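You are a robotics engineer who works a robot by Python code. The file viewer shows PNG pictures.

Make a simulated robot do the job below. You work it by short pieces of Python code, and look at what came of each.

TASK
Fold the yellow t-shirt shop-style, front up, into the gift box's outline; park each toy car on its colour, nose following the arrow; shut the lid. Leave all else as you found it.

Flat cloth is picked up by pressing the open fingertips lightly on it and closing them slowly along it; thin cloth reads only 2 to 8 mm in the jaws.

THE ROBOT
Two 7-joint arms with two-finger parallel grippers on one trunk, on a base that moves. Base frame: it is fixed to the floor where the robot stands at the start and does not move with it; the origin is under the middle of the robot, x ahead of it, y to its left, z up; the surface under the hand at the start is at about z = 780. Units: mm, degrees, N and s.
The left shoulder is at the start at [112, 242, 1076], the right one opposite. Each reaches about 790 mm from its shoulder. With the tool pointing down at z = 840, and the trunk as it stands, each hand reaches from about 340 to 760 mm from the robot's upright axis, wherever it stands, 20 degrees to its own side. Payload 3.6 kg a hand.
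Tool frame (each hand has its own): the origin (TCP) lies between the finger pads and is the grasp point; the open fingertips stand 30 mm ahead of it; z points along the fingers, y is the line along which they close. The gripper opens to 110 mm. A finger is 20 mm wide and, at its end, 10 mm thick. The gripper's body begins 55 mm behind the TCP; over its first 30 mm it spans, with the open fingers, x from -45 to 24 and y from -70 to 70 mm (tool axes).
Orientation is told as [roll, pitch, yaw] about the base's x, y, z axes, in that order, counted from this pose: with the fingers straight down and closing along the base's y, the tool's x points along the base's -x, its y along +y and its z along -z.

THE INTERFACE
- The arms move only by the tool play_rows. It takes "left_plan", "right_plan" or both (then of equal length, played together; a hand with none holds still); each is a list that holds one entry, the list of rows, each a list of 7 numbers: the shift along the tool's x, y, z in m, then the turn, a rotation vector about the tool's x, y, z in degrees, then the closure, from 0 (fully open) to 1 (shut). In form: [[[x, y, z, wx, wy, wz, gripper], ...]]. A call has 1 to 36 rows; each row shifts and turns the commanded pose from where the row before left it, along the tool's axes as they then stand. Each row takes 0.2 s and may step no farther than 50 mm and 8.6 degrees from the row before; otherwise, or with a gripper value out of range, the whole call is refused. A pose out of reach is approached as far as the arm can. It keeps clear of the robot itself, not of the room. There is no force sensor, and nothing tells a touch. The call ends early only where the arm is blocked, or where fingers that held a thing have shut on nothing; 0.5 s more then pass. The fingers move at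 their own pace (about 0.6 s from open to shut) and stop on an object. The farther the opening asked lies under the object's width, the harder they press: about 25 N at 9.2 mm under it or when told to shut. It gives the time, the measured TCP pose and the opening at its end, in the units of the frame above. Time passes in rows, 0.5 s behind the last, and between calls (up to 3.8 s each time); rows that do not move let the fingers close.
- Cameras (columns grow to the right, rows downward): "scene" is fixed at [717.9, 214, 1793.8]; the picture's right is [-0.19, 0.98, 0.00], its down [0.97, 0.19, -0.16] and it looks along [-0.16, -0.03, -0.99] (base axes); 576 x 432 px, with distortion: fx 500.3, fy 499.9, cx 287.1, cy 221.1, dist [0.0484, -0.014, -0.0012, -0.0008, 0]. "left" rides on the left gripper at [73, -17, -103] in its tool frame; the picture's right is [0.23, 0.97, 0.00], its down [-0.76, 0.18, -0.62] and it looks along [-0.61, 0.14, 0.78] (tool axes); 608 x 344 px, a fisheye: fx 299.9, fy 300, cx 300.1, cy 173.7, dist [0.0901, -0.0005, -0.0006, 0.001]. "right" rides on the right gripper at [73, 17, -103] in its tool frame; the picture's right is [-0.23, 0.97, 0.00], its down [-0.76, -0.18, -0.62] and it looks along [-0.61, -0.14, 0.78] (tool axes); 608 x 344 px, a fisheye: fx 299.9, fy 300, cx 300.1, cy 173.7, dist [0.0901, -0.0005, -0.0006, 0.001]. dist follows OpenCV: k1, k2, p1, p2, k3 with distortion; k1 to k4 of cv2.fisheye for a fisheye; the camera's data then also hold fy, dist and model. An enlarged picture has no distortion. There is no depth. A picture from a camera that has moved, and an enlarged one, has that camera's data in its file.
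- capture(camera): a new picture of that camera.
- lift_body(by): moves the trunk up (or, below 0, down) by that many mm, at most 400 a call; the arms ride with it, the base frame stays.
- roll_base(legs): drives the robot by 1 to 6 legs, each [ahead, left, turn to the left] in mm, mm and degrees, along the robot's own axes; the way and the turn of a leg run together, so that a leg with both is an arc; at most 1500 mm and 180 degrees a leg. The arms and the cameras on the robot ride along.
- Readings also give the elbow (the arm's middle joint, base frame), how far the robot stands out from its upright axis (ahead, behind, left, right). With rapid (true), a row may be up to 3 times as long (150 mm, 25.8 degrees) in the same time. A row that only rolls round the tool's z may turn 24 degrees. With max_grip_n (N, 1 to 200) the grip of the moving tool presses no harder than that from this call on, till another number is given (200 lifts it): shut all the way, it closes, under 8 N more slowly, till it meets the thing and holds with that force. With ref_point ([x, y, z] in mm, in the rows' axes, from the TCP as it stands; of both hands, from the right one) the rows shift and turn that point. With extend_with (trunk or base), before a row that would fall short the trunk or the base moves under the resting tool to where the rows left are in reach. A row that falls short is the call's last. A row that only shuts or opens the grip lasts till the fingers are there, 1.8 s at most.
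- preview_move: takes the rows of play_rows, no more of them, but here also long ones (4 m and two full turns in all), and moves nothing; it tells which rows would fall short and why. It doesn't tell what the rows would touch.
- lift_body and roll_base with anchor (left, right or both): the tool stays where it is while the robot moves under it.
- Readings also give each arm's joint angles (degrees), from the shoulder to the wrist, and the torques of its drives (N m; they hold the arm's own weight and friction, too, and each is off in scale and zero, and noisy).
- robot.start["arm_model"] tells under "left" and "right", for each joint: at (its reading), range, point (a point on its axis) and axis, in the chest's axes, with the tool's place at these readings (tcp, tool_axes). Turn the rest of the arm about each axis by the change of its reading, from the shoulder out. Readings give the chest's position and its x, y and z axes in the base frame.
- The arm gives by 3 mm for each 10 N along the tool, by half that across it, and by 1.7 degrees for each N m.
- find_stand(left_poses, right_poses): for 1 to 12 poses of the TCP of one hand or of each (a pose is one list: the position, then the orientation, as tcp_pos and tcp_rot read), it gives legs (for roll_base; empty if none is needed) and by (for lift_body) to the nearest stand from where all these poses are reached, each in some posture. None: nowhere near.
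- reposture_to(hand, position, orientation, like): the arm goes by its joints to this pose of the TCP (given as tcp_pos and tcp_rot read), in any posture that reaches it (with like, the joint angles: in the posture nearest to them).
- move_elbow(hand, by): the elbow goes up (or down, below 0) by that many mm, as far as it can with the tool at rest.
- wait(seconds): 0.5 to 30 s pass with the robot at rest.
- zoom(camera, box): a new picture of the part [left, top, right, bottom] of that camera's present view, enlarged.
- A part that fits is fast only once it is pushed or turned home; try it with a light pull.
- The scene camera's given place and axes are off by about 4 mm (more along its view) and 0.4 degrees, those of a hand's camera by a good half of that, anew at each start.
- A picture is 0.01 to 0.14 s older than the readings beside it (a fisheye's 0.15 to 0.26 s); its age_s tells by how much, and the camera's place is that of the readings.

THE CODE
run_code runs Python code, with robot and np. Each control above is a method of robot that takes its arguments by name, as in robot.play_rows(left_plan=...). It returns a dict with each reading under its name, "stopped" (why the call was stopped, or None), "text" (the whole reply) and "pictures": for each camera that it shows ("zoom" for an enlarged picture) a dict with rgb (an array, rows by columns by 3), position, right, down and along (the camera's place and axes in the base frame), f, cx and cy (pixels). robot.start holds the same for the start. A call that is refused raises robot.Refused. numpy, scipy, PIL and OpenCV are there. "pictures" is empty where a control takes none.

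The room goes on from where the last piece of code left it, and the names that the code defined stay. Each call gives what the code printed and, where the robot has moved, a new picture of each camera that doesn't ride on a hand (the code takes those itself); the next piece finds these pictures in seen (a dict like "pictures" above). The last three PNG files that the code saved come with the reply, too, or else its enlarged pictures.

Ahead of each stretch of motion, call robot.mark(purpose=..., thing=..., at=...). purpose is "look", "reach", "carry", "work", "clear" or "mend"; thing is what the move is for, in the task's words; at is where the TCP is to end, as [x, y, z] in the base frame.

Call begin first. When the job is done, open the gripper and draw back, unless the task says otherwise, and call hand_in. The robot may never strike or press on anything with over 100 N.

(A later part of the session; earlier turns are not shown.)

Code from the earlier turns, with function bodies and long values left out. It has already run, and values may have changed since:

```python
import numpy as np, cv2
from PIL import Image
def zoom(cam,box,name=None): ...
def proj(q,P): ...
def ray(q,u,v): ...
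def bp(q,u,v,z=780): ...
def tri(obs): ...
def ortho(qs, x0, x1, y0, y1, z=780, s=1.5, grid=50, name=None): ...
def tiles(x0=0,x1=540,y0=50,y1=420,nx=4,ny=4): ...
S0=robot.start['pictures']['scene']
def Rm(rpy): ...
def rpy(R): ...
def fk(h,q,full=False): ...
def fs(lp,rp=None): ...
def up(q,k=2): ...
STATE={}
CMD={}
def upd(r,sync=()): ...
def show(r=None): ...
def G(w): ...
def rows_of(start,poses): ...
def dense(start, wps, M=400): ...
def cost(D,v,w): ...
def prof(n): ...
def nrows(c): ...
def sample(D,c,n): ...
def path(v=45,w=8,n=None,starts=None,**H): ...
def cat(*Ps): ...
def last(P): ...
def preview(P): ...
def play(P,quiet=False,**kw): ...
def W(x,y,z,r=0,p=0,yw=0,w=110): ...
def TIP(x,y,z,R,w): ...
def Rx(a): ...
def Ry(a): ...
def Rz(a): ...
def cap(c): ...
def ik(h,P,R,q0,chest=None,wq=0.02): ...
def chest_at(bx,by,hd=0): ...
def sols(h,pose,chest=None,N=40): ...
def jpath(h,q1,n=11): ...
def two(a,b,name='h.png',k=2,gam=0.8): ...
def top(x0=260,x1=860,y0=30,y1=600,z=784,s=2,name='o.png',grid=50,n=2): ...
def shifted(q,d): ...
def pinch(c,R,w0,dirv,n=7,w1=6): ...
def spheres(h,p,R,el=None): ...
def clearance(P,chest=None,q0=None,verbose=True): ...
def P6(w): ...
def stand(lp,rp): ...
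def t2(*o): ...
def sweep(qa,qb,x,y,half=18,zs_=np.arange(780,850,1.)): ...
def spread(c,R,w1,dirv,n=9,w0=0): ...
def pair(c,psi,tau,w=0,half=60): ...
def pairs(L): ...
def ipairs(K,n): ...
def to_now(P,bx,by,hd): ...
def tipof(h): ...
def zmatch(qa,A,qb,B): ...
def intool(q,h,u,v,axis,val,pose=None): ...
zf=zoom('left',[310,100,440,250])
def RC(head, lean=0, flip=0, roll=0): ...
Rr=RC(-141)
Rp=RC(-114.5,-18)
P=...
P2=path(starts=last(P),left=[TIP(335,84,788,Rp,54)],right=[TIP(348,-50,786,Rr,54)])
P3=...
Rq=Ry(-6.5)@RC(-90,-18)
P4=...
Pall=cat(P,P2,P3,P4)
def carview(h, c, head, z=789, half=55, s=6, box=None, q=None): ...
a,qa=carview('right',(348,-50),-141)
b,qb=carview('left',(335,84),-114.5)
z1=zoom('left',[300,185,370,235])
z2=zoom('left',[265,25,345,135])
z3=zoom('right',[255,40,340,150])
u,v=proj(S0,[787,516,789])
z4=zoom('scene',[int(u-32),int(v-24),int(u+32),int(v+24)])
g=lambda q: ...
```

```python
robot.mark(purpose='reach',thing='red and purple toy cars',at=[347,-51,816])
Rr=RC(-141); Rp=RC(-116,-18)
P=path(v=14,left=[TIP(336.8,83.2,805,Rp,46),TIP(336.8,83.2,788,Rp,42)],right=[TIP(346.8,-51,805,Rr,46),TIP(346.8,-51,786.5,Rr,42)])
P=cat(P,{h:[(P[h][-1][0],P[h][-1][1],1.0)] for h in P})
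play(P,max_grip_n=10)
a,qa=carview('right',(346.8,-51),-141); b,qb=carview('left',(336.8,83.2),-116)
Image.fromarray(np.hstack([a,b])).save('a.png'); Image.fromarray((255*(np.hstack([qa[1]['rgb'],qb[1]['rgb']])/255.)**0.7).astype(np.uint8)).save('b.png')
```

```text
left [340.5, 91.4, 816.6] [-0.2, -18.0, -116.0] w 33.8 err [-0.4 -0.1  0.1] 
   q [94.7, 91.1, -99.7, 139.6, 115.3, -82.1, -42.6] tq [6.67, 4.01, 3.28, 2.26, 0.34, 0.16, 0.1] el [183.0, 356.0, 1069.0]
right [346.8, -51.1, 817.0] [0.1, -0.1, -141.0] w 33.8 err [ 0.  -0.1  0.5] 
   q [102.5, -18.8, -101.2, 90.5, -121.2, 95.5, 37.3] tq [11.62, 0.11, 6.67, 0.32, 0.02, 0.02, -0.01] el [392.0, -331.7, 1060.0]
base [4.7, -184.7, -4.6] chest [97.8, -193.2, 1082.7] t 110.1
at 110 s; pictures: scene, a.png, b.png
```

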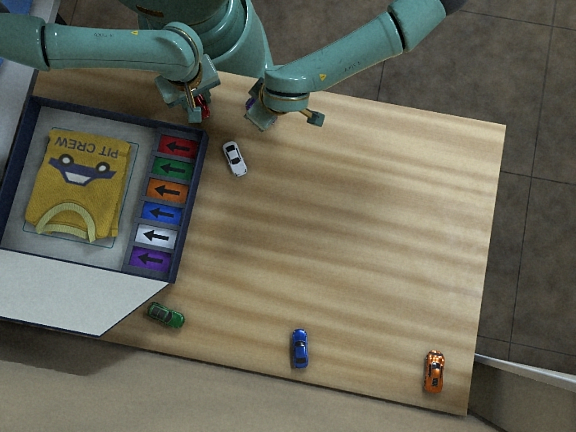

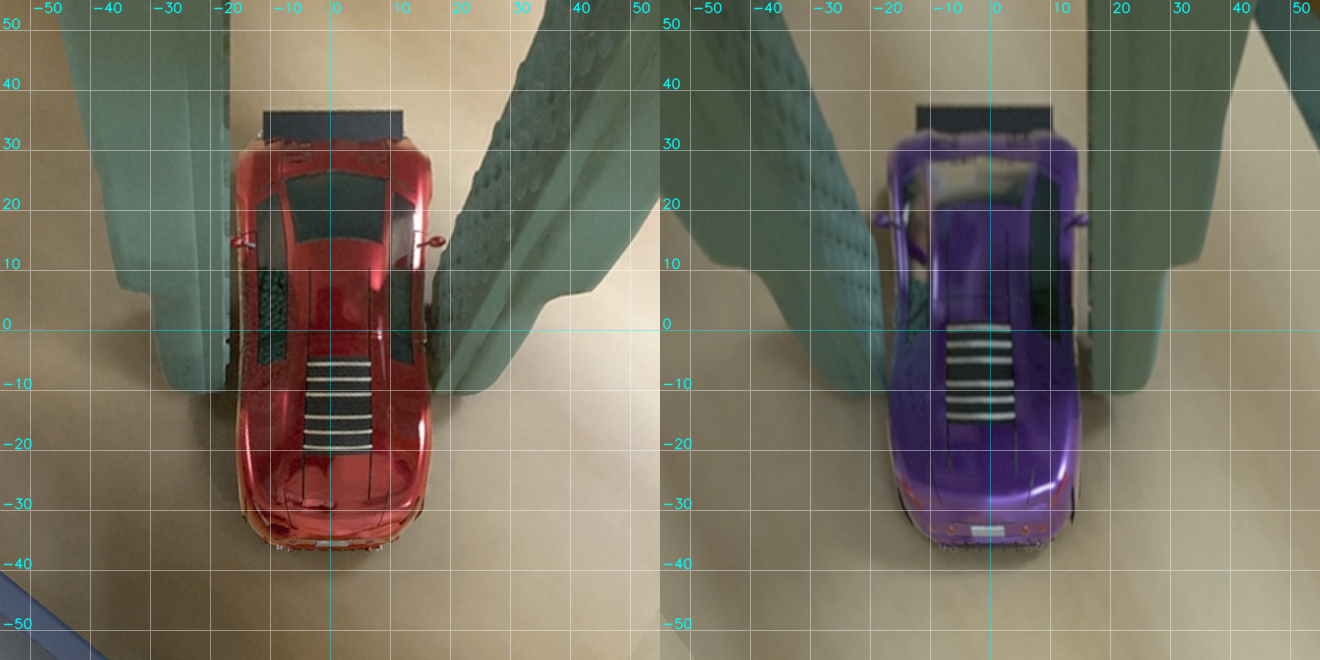

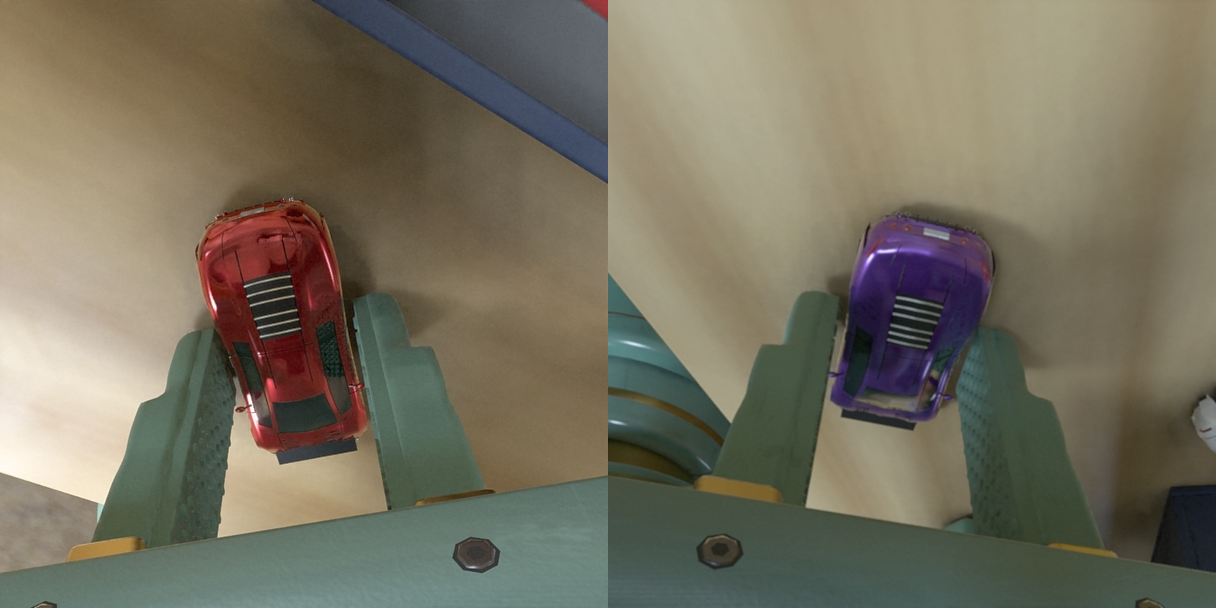

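```python
robot.mark(purpose='carry',thing='red toy car',at=[452.5,-65,858])
R90=RC(-90)
P=path(v=36,left=[TIP(337,85,815,Rp,0),TIP(365,125,860,RC(-100,-18),0)],
       right=[TIP(348,-51,815,Rr,0),TIP(372,-54,856,RC(-125),0),TIP(440,-64,858,RC(-92),0),TIP(452.5,-65,846,R90,0),TIP(452.5,-65,828,R90,0)])
clearance(P); pv=preview(P)
def slotview(h,x,y,z=805.7,q=None):
    a,q=carview(h,(x,y),-90,z,half=70,s=6,q=q,box=[150,0,460,240]); return a,q
if 'every row' in pv['text']:
    play(P)
    a,qa=slotview('right',452.5,-65); b,_=slotview('right',452.5,-65,z=828+2.5,q=qa)
    Image.fromarray(np.hstack([a,b])).save('a.png'); Image.fromarray((255*(up(qa[1])/255.)**0.6).astype(np.uint8)).save('b.png')
```

```text
clearance [51, 56, 64, 68, 68, 71, 77, 86, 91, 92] {'left': array([102.,  99., -89., 136., 133., -95., -32.]), 'right': array([ 111.,  -16., -102.,   74., -109.,   94.,  -34.])}
10 rows: every row is in reach
time: 112.2
left_tcp_pos: [356.9, 119.3, 881.9]
left_tcp_rot: [0.0, -18.2, -103.9]
left_width: 16.5
left_joint angles: [108.5, 98.2, -96.9, 138.4, 131.5, -94.5, -32.3]
left_joint torques: [5.68, 0.61, 4.0, 1.16, 0.3, 0.19, 0.04]
left_elbow: [145.9, 358.8, 1073.0]
right_tcp_pos: [429.7, -62.9, 888.5]
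right_tcp_rot: [0.2, 0.2, -95.8]
right_width: 33.8
right_joint angles: [113.7, -15.5, -98.4, 79.8, -109.2, 96.9, -24.4]
right_joint torques: [13.74, 1.85, 6.52, -0.97, 0.05, 0.05, 0.02]
right_elbow: [395.2, -349.0, 1119.0]
left joints allow a turn about the tool's z of: [140.0, -200.0]
right joints allow a turn about the tool's z of: [220.0, -150.0]
trunk travel left (down, up): [-196.0, 567.0]
robot x, y, heading: [4.7, -184.7, -4.6]
stands out: [480.0, 300.0, 620.0, 310.0]
chest position: [98.0, -193.2, 1082.7]
chest axes: [[0.9633, -0.0782, -0.2568], [0.0809, 0.9967, -0.0003], [0.256, -0.0205, 0.9665]]
stopped in row 8 (left hand): the held thing left the tool; the commanded pose is now the measured one
STOPPED stopped in row 8 (left hand): the held thing left the tool; the commanded pose is now the measured one
left [356.9, 119.3, 881.9] [0.0, -18.2, -103.9] w 16.5 err [0. 0. 0.] 
   q [108.5, 98.2, -96.9, 138.4, 131.5, -94.5, -32.3] tq [5.68, 0.61, 4.0, 1.16, 0.3, 0.19, 0.04] el [145.9, 358.8, 1073.0]
right [429.7, -62.9, 888.5] [0.2, 0.2, -95.8] w 33.8 err [0. 0. 0.] 
   q [113.7, -15.5, -98.4, 79.8, -109.2, 96.9, -24.4] tq [13.74, 1.85, 6.52, -0.97, 0.05, 0.05, 0.02] el [395.2, -349.0, 1119.0]
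base [4.7, -184.7, -4.6] chest [98.0, -193.2, 1082.7] t 112.2
at 112 s; pictures: scene, a.png, b.png
```

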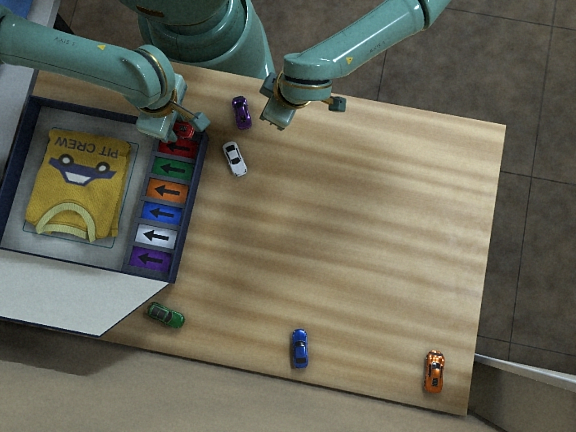

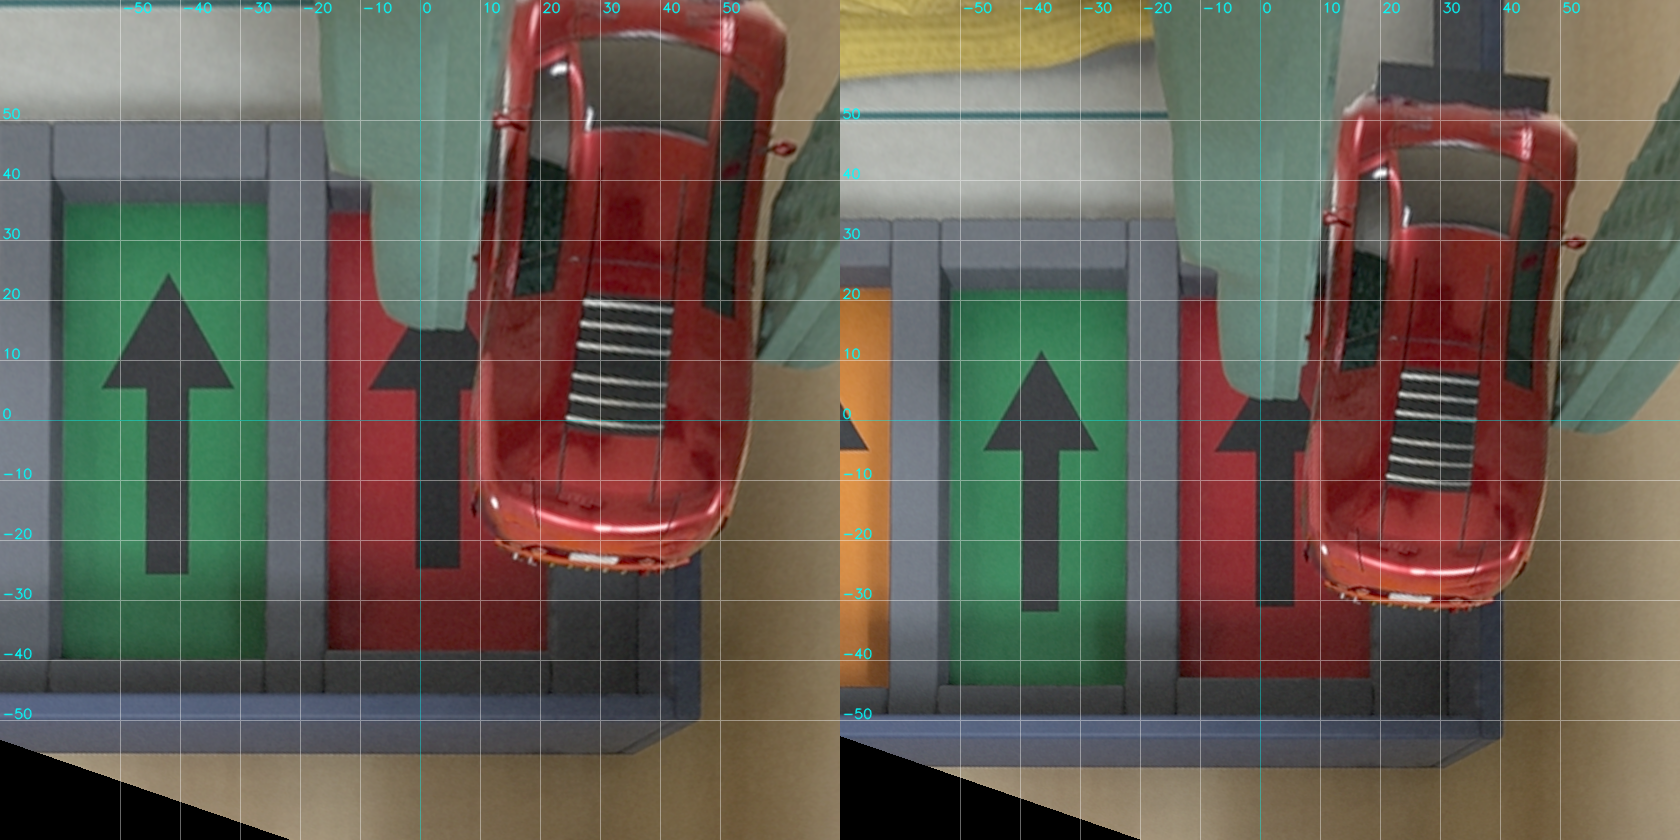

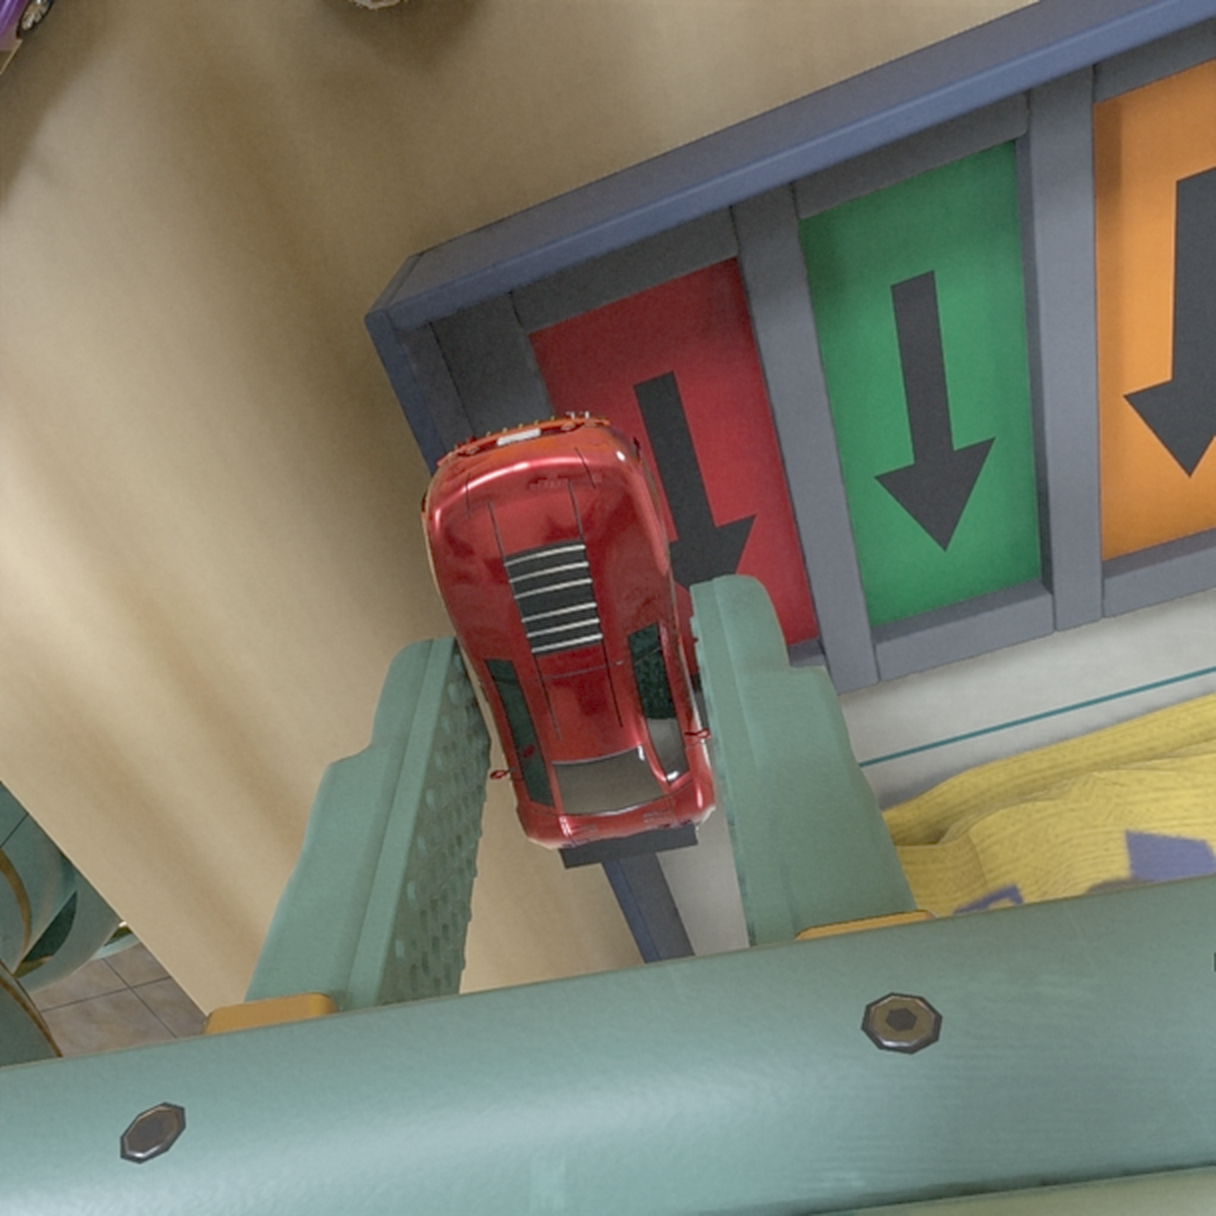

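```python
robot.mark(purpose='carry',thing='red toy car',at=[450,-66,848])
P=path(v=20,right=[TIP(446,-65.5,850,RC(-90.5),0),TIP(450,-66,835,R90,0),TIP(450,-66,818,R90,0)])
play(P)
a,qa=slotview('right',450,-66,z=804.5); b,_=slotview('right',450,-66,z=818+2.5,q=qa)
Image.fromarray(np.hstack([a,b])).save('a.png')
u,v=proj(S0,[345,40,789]); zp=zoom('scene',[int(u-36),int(v-27),int(u+36),int(v+27)])
ortho(zp,295,395,-10,90,789,6,grid=10,name='b.png');
```

```text
left [356.7, 119.6, 881.5] [-0.1, -18.3, -103.8] w 0.9 err [-0.2  0.3 -0.4] 
   q [108.3, 98.2, -96.9, 138.3, 131.5, -94.5, -32.5] tq [6.45, 0.38, 3.91, 0.84, 0.25, 0.31, 0.09] el [145.9, 358.8, 1073.0]
right [449.1, -65.7, 847.9] [0.0, 0.1, -89.8] w 33.8 err [-0.9  0.3 -0.1] 
   q [109.5, -16.2, -102.5, 75.1, -109.8, 92.9, -32.6] tq [13.83, 0.77, 6.21, -1.06, 0.12, -0.01, -0.04] el [397.1, -346.1, 1095.0]
base [4.7, -184.7, -4.6] chest [97.9, -193.2, 1082.7] t 113.6
at 114 s; pictures: scene, a.png, b.png
```

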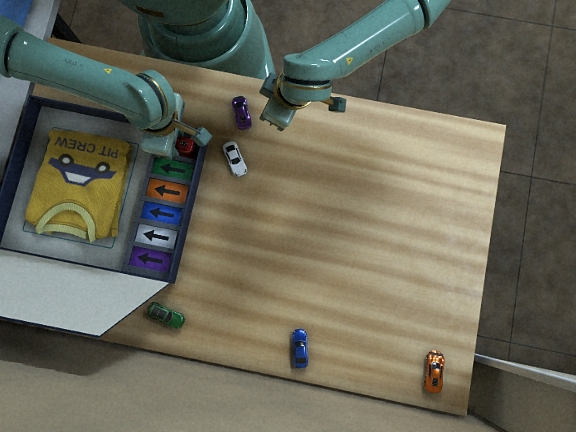

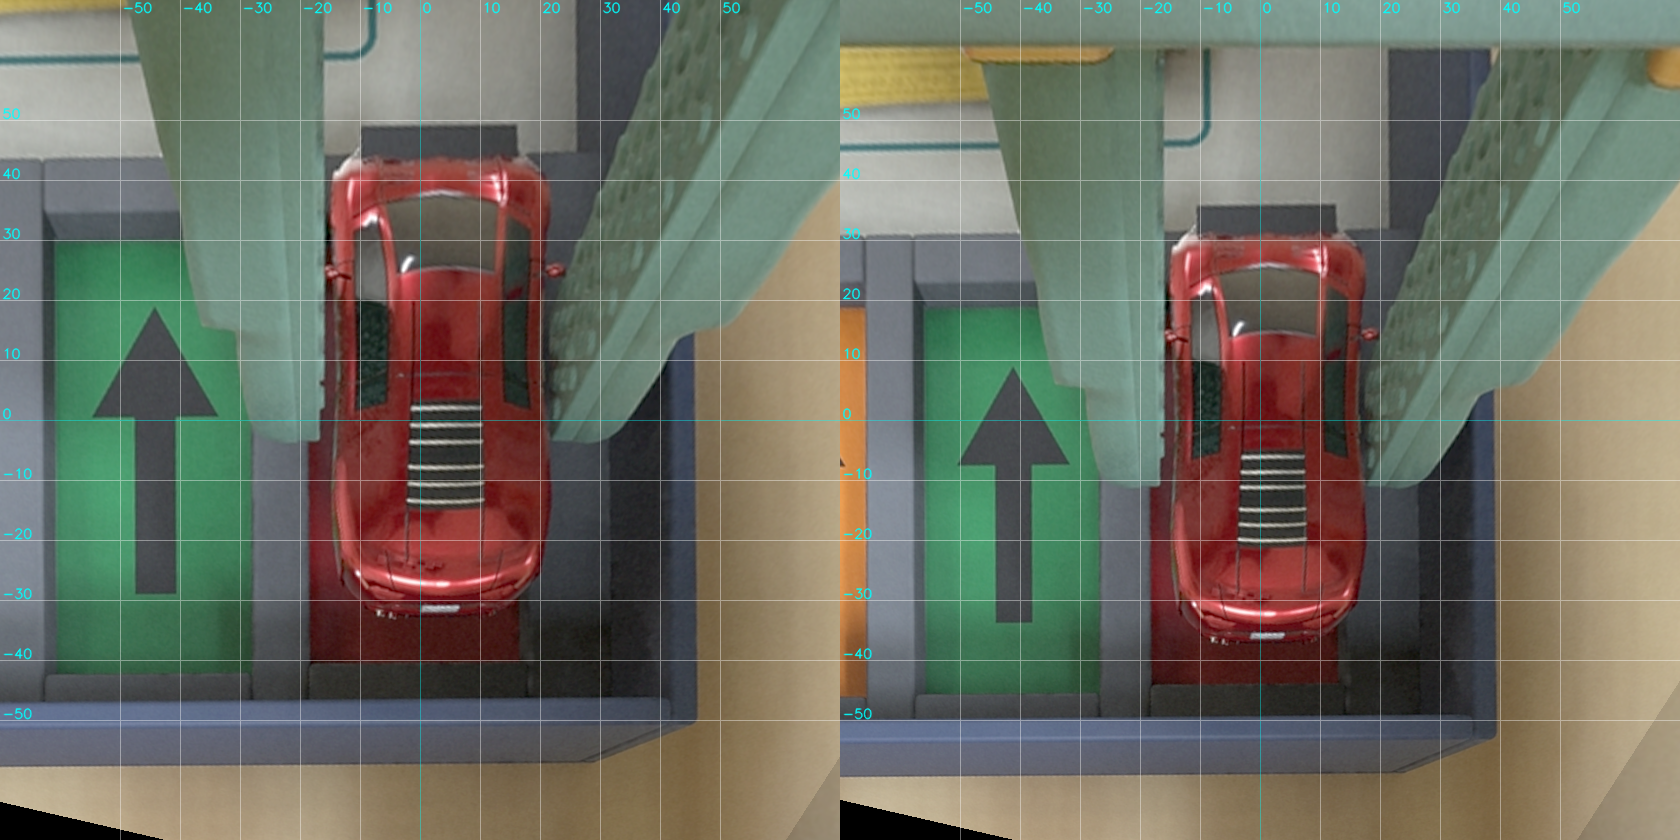

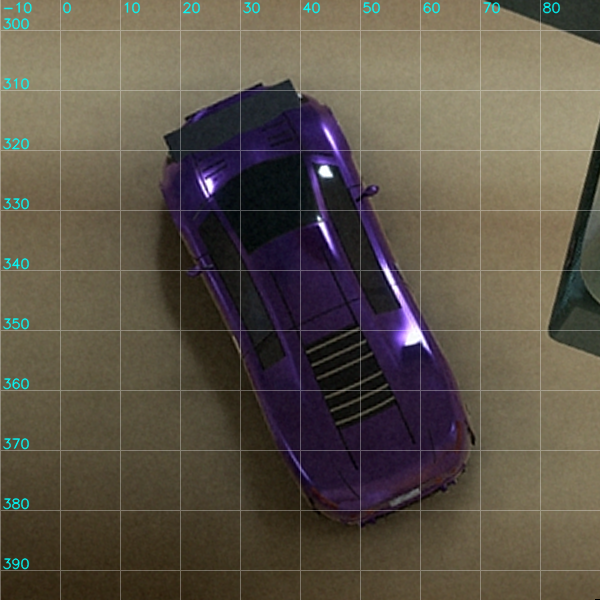

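```python
a,qa=slotview('right',450,-66,z=804.5); print(qa[0]['age_s'],qa[0]['position'],qa[1]['position']); b,_=slotview('right',450,-66,z=797.5,q=qa)
Image.fromarray(np.hstack([a,b])).save('a.png')
```

```text
0.225 [466.2   6.9 951.6] [466.2   6.9 951.6]
at 114 s; pictures: a.png
```

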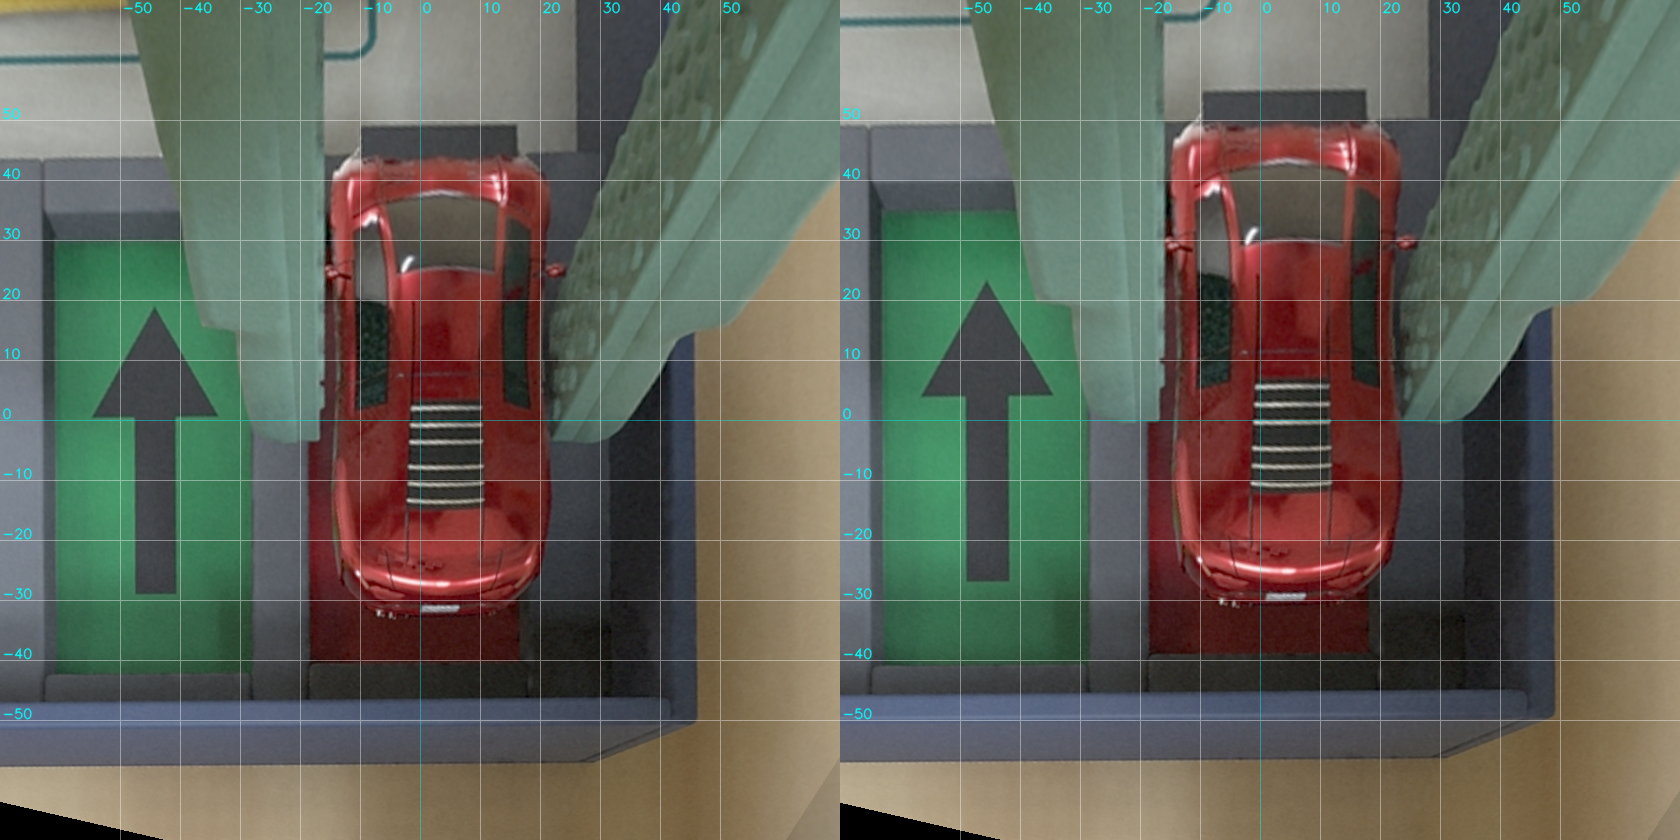

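```python
def rest():
    r=robot.wait(seconds=0.5); upd(r); return r
rest(); show()
a,qa=slotview('right',450,-66,z=804.5); b,_=slotview('right',450,-66,z=797.5,q=qa)
Image.fromarray(np.hstack([a,b])).save('a.png')
```

```text
left [356.6, 119.7, 881.5] [-0.1, -18.3, -103.8] w 0.9 err [-0.3  0.4 -0.4] 
   q [108.3, 98.2, -96.9, 138.3, 131.5, -94.5, -32.5] tq [6.14, -0.1, 3.89, 0.96, 0.26, 0.29, 0.08] el [145.9, 358.8, 1073.0]
right [448.9, -65.5, 848.3] [0.0, 0.1, -89.8] w 33.8 err [-1.1  0.5  0.3] 
   q [109.5, -16.2, -102.5, 75.2, -109.8, 92.9, -32.6] tq [14.18, 1.23, 6.22, -0.96, 0.06, 0.02, -0.01] el [397.1, -346.1, 1095.0]
base [4.7, -184.7, -4.6] chest [97.8, -193.2, 1082.7] t 114.1
at 114 s; pictures: scene, a.png
```

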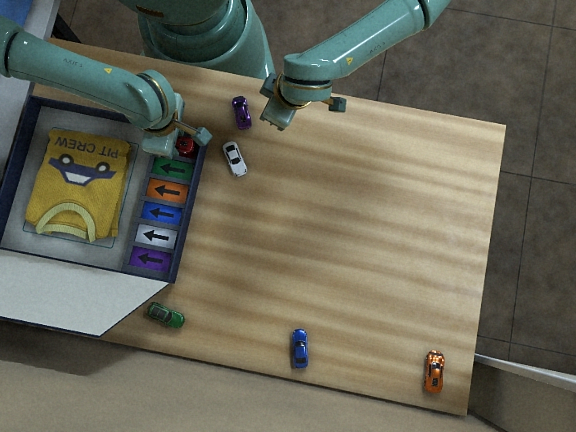

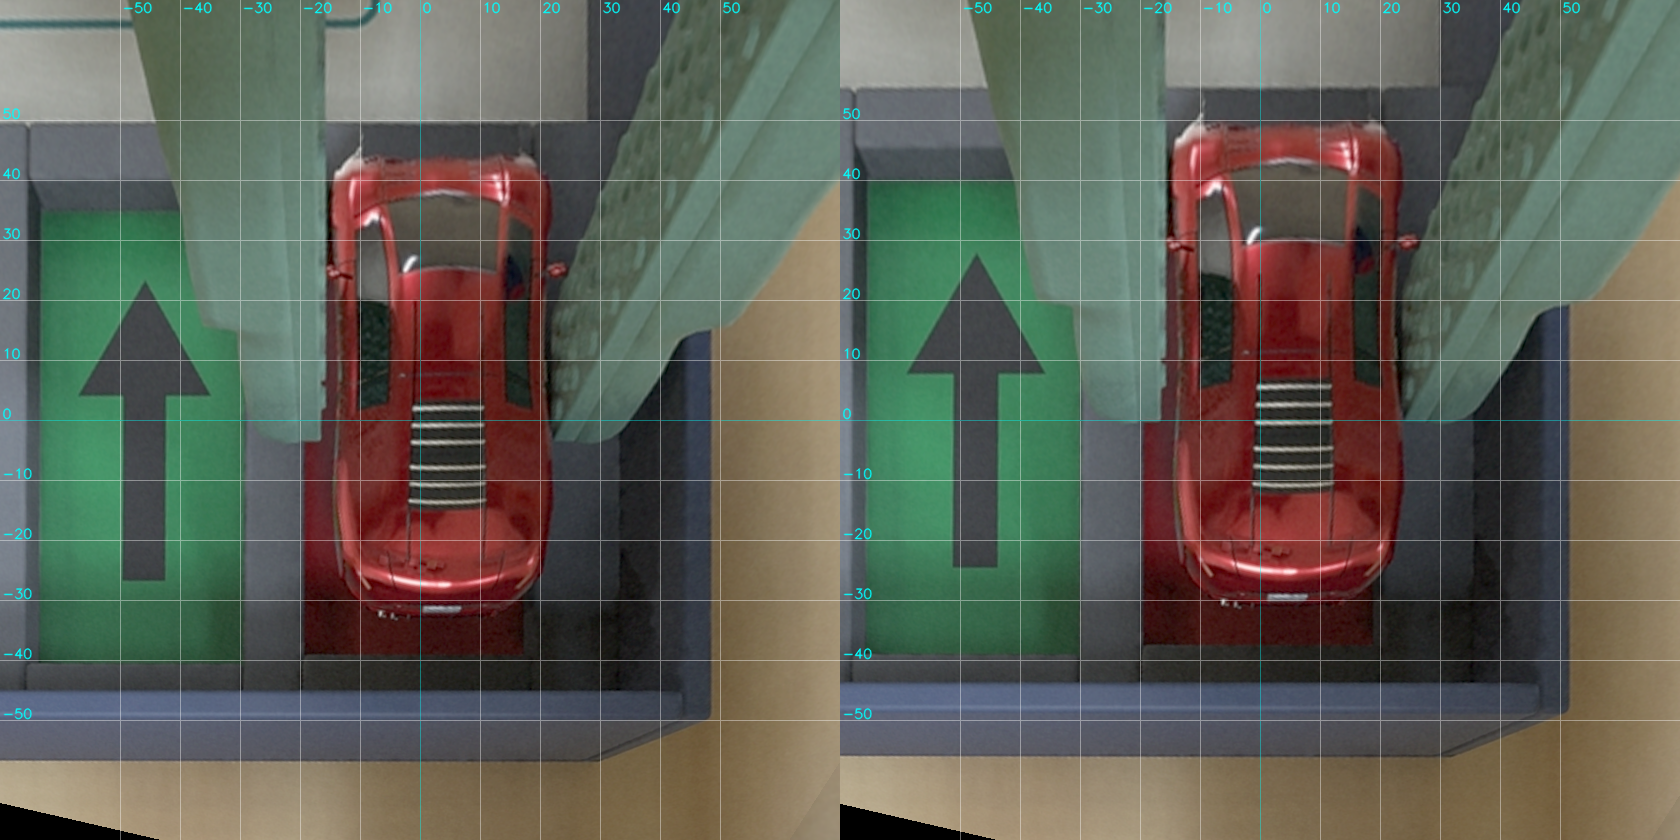

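```python
robot.mark(purpose='carry',thing='red toy car',at=[451.5,-66.3,833.5])
play({'right':[TIP(451.6,-66.3,z,R90,0) for z in(813,807.5,804.5,803.3)]})
a,qa=slotview('right',451,-66,z=803)
Image.fromarray(a).save('a.png')
```

```text
left [356.4, 119.5, 881.8] [-0.1, -18.3, -103.8] w 0.9 err [-0.5  0.2 -0.1] 
   q [108.3, 98.2, -96.9, 138.3, 131.4, -94.4, -32.5] tq [5.61, -0.54, 3.63, 0.78, 0.14, 0.41, 0.04] el [146.0, 358.9, 1073.8]
right [451.4, -66.4, 837.2] [0.0, 0.3, -89.9] w 33.8 err [-0.2 -0.1  3.9] 
   q [108.1, -16.2, -103.4, 74.3, -110.1, 91.7, -32.7] tq [10.19, -0.58, 3.7, -0.22, 0.13, 0.0, -0.03] el [397.1, -345.1, 1088.1]
base [4.7, -184.7, -4.6] chest [97.4, -193.4, 1082.9] t 115.0
at 115 s; pictures: scene, a.png
```

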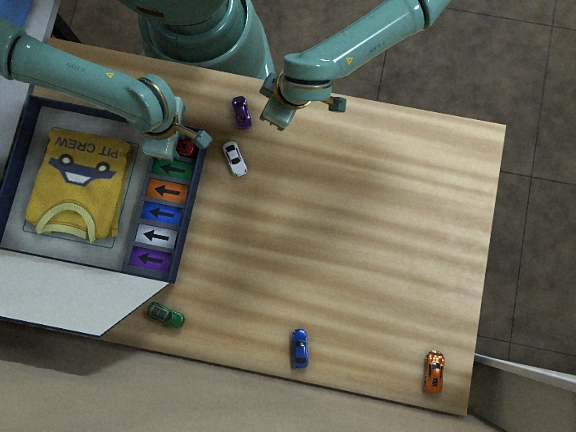

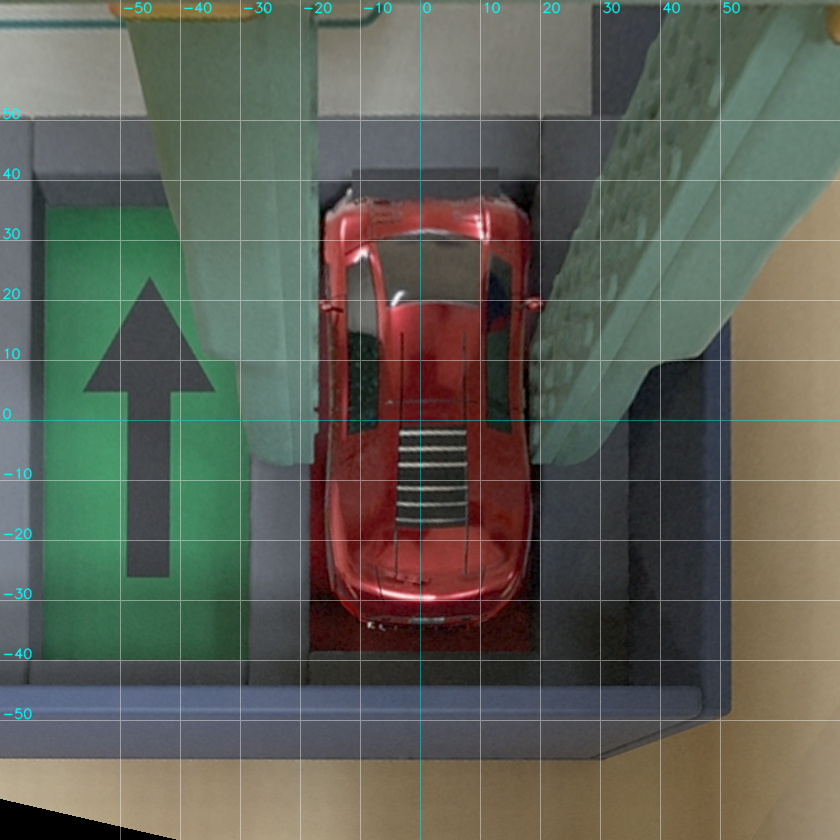

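```python
robot.mark(purpose='clear',thing='red toy car',at=[451.5,-66.3,880])
play({'right':[TIP(451.5,-66.3,806.5,R90,0),TIP(451.5,-66.3,807,R90,39),TIP(451.5,-66.3,808,R90,39),TIP(451.5,-66.3,822,R90,39),TIP(451.5,-66.3,842,R90,39),TIP(451.5,-66.3,850,R90,39)]})
a,qa=slotview('right',451,-66,z=803)
Image.fromarray(a).save('a.png')
zs=zoom('scene',[140,115,220,175]); Image.fromarray((255*(up(zs)/255.)**0.6).astype(np.uint8)).save('b.png')
```

```text
left [356.7, 119.6, 882.2] [-0.1, -18.3, -103.8] w 0.9 err [-0.2  0.3  0.3] 
   q [108.4, 98.2, -96.7, 138.3, 131.7, -94.6, -32.4] tq [6.31, 0.11, 3.88, 0.97, 0.24, 0.3, 0.08] el [146.0, 358.9, 1073.1]
right [451.0, -66.9, 879.5] [-0.1, -0.2, -89.8] w 38.8 err [-0.5 -0.6 -0.5] 
   q [113.3, -15.9, -100.7, 75.1, -107.5, 95.7, -34.6] tq [13.26, 2.25, 6.0, -1.05, 0.02, -0.03, 0.02] el [395.0, -347.0, 1116.1]
base [4.7, -184.7, -4.6] chest [97.8, -193.2, 1082.7] t 117.3
at 117 s; pictures: scene, a.png, b.png
```

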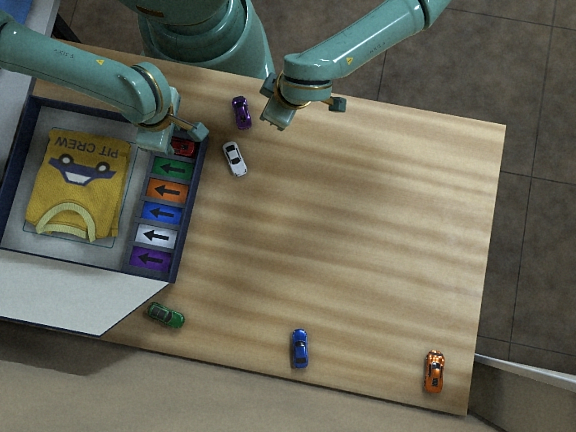

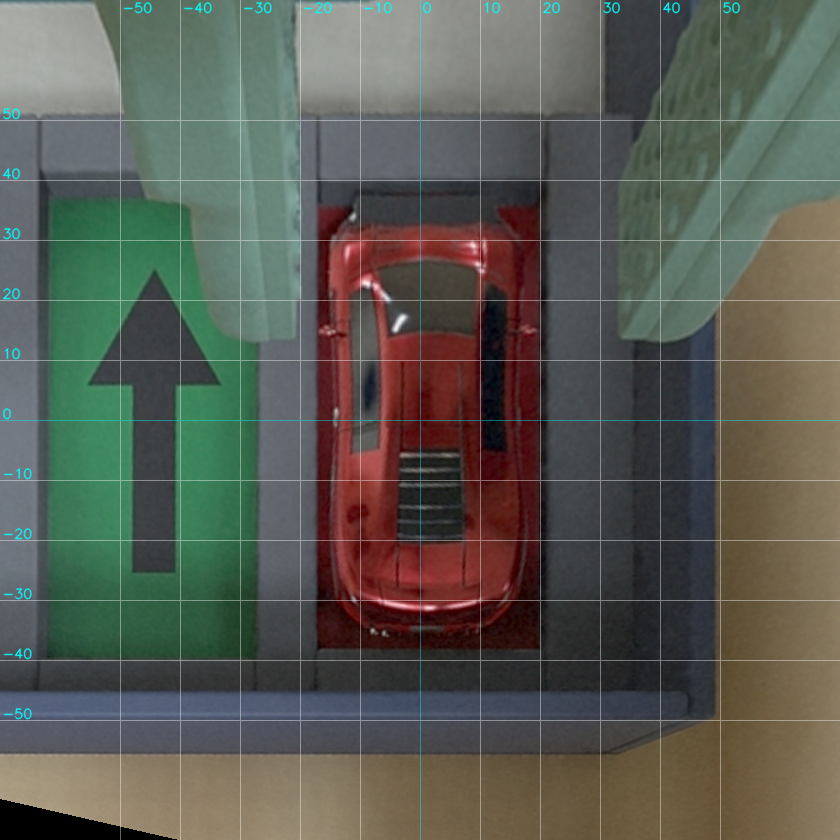

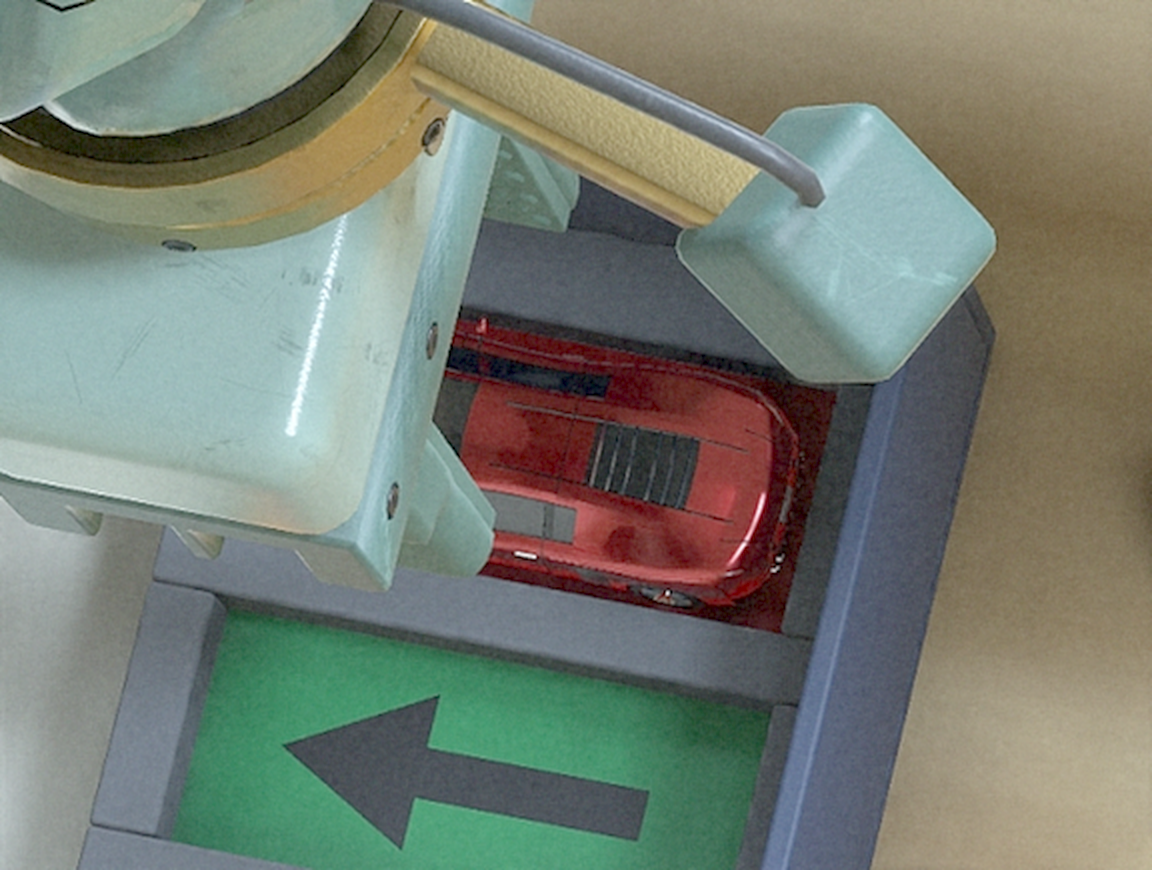

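```python
robot.mark(purpose='mend',thing='purple toy car',at=[354,45,850])
Rp=RC(-156.3,-7)
P=path(left=[TIP(353,75,848,RC(-135,-12),44),TIP(351,44,838,Rp,50),TIP(351,44,820,Rp,50)],
       right=[TIP(440,-110,880,R90,45),TIP(385,-330,930,RC(-70),80),TIP(325,-540,950,RC(-45),100)])
clearance(P); pv=preview(P)
if 'every row' in pv['text']:
    play(P); rest()
    b,qb=carview('left',(351,44),-156.3); Image.fromarray(b).save('a.png')
```

```text
clearance [97, 121, 147, 172, 200, 229, 260, 291, 322, 355, 393, 427, 444] {'left': array([ 104.,   73.,  -99.,  144.,  119., -100.,  -50.]), 'right': array([ 145.,   83., -110.,  139., -115.,  124., -126.])}
13 rows: every row is in reach
left [354.6, 44.5, 849.6] [-0.2, -7.1, -156.4] w 49.6 err [ 0.3 -1.  -0.2] 
   q [100.7, 72.7, -95.9, 143.7, 119.9, -101.5, -49.5] tq [11.2, 1.41, 3.47, 1.77, 0.02, 0.11, 0.11] el [279.0, 325.0, 1067.0]
right [324.4, -540.8, 979.2] [0.2, 0.2, -45.1] w 98.8 err [-0.6 -0.8 -0.8] 
   q [143.8, 83.3, -108.5, 138.9, -114.8, 123.8, -126.3] tq [6.68, -5.23, 5.08, -1.55, 0.02, 0.06, -0.04] el [127.2, -746.0, 1111.1]
base [4.7, -184.7, -4.6] chest [97.6, -193.5, 1083.1] t 120.3
at 121 s; pictures: scene, a.png
```

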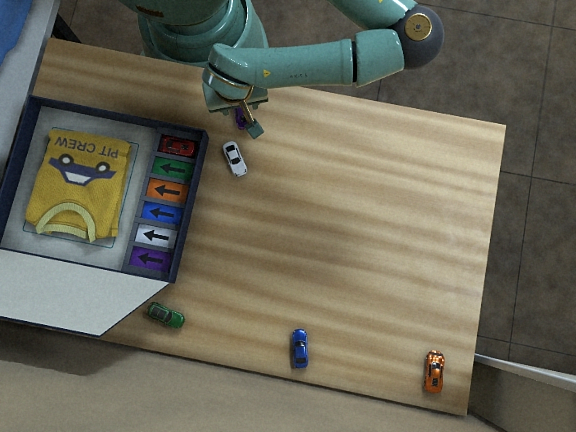

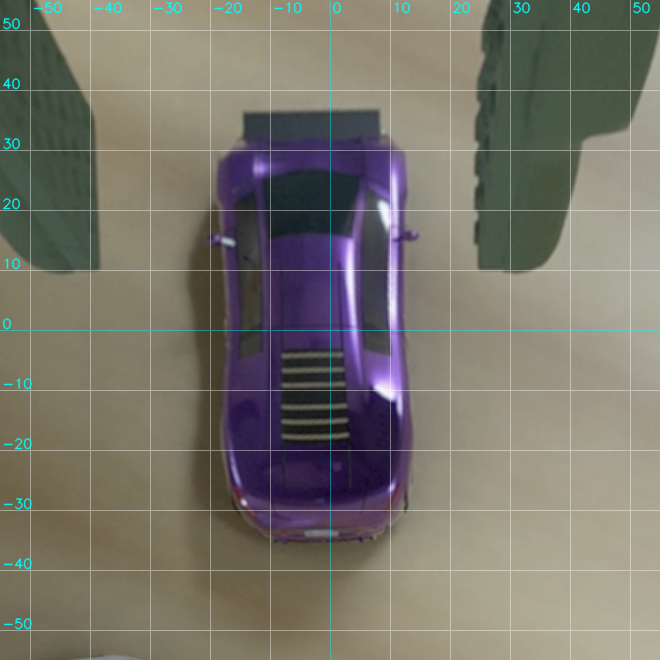

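```python
def grab(h,c,R,z,w0=46,force=15,lift=22):
    P=path(v=14,**{h:[TIP(*c,805,R,w0),TIP(*c,z,R,w0-5)]})
    P=cat(P,{h:[(P[h][-1][0],R,1.0)]})
    r=play(P,quiet=True,max_grip_n=force); print('closed',STATE[h+'_width'],'err',np.round(np.array(STATE[h+'_tcp_pos'])-CMD[h][0],1))
    if r['stopped']: return r
    return play({h:[TIP(*c,z+lift*t,R,0) for t in(0.15,0.5,0.85,1)]})
robot.mark(purpose='mend',thing='purple toy car',at=[354,44,816])
Rp=RC(-155.4,-7)
r=grab('left',(351,42.6),Rp,785.5)
b,qb=carview('left',(351,42.6),-155.4,z=789+22); Image.fromarray(b).save('a.png')
```

```text
closed 33.7 err [-0.  -0.6  0.1]
left [354.8, 43.8, 837.6] [-0.2, -7.1, -155.6] w 33.7 err [ 0.5 -0.3  0.3] 
   q [101.2, 72.2, -99.2, 143.3, 116.6, -98.9, -49.8] tq [11.67, 2.26, 3.69, 1.61, 0.17, 0.04, 0.06] el [281.0, 323.9, 1065.2]
right [324.3, -540.4, 979.2] [0.1, 0.1, -45.1] w 98.8 err [-0.7 -0.4 -0.8] 
   q [143.9, 83.2, -108.4, 138.9, -114.9, 124.1, -126.3] tq [6.25, -5.59, 4.89, -1.57, 0.1, 0.04, -0.02] el [127.8, -746.2, 1111.0]
base [4.7, -184.7, -4.6] chest [97.9, -193.5, 1082.4] t 123.9
at 124 s; pictures: scene, a.png
```

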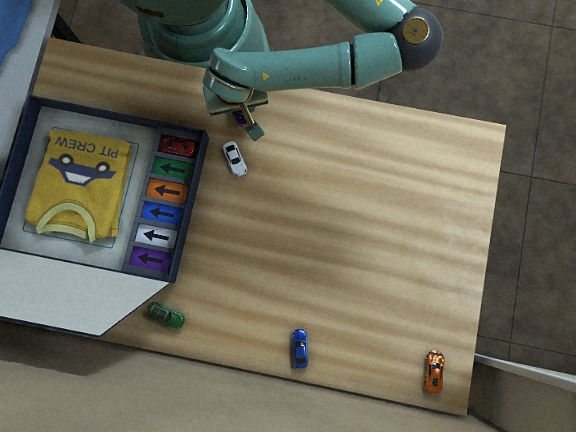

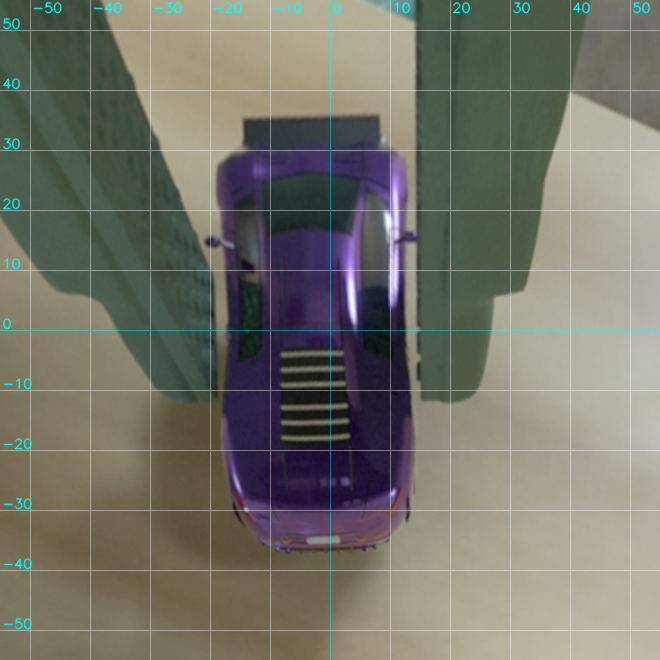

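```python
robot.mark(purpose='carry',thing='purple toy car',at=[686,-63,852])
Rq=Ry(-4)@RC(-91,-7)
P=path(v=38,left=[TIP(366,40,845,RC(-148,-7),0),TIP(480,5,862,RC(-118,-7),0),TIP(640,-56,860,Ry(-4)@RC(-94,-7),0),TIP(686,-66,846,Rq,0),TIP(688,-66.5,822,Rq,0)])
pv=preview(P)
if 'every row' in pv['text']:
    play(P); rest()
    a,qa=slotview('left',688,-66.5,z=805); b,_=slotview('left',688,-66.5,z=822+3.5,q=qa)
    Image.fromarray(np.hstack([a,b])).save('a.png')
    zs=zoom('scene',[80,210,230,330]); Image.fromarray((255*(up(zs)/255.)**0.6).astype(np.uint8)).save('b.png')
```

```text
13 rows: every row is in reach
left [686.3, -64.2, 852.3] [4.0, -6.8, -91.5] w 33.7 err [ 0.3 -1.4  0.6] 
   q [102.8, 24.8, -94.1, 61.5, 121.0, -92.5, -22.8] tq [25.0, 1.84, 4.29, 0.74, -0.12, 0.24, 0.11] el [438.0, 125.9, 1067.0]
right [324.4, -540.6, 979.1] [0.1, 0.0, -45.1] w 98.8 err [-0.6 -0.6 -0.9] 
   q [143.7, 83.2, -108.6, 138.9, -115.0, 123.8, -126.1] tq [5.95, -5.08, 4.74, -1.73, 0.09, -0.01, -0.02] el [128.0, -745.9, 1112.0]
base [4.7, -184.7, -4.6] chest [97.5, -193.7, 1083.6] t 126.9
at 127 s; pictures: scene, a.png, b.png
```

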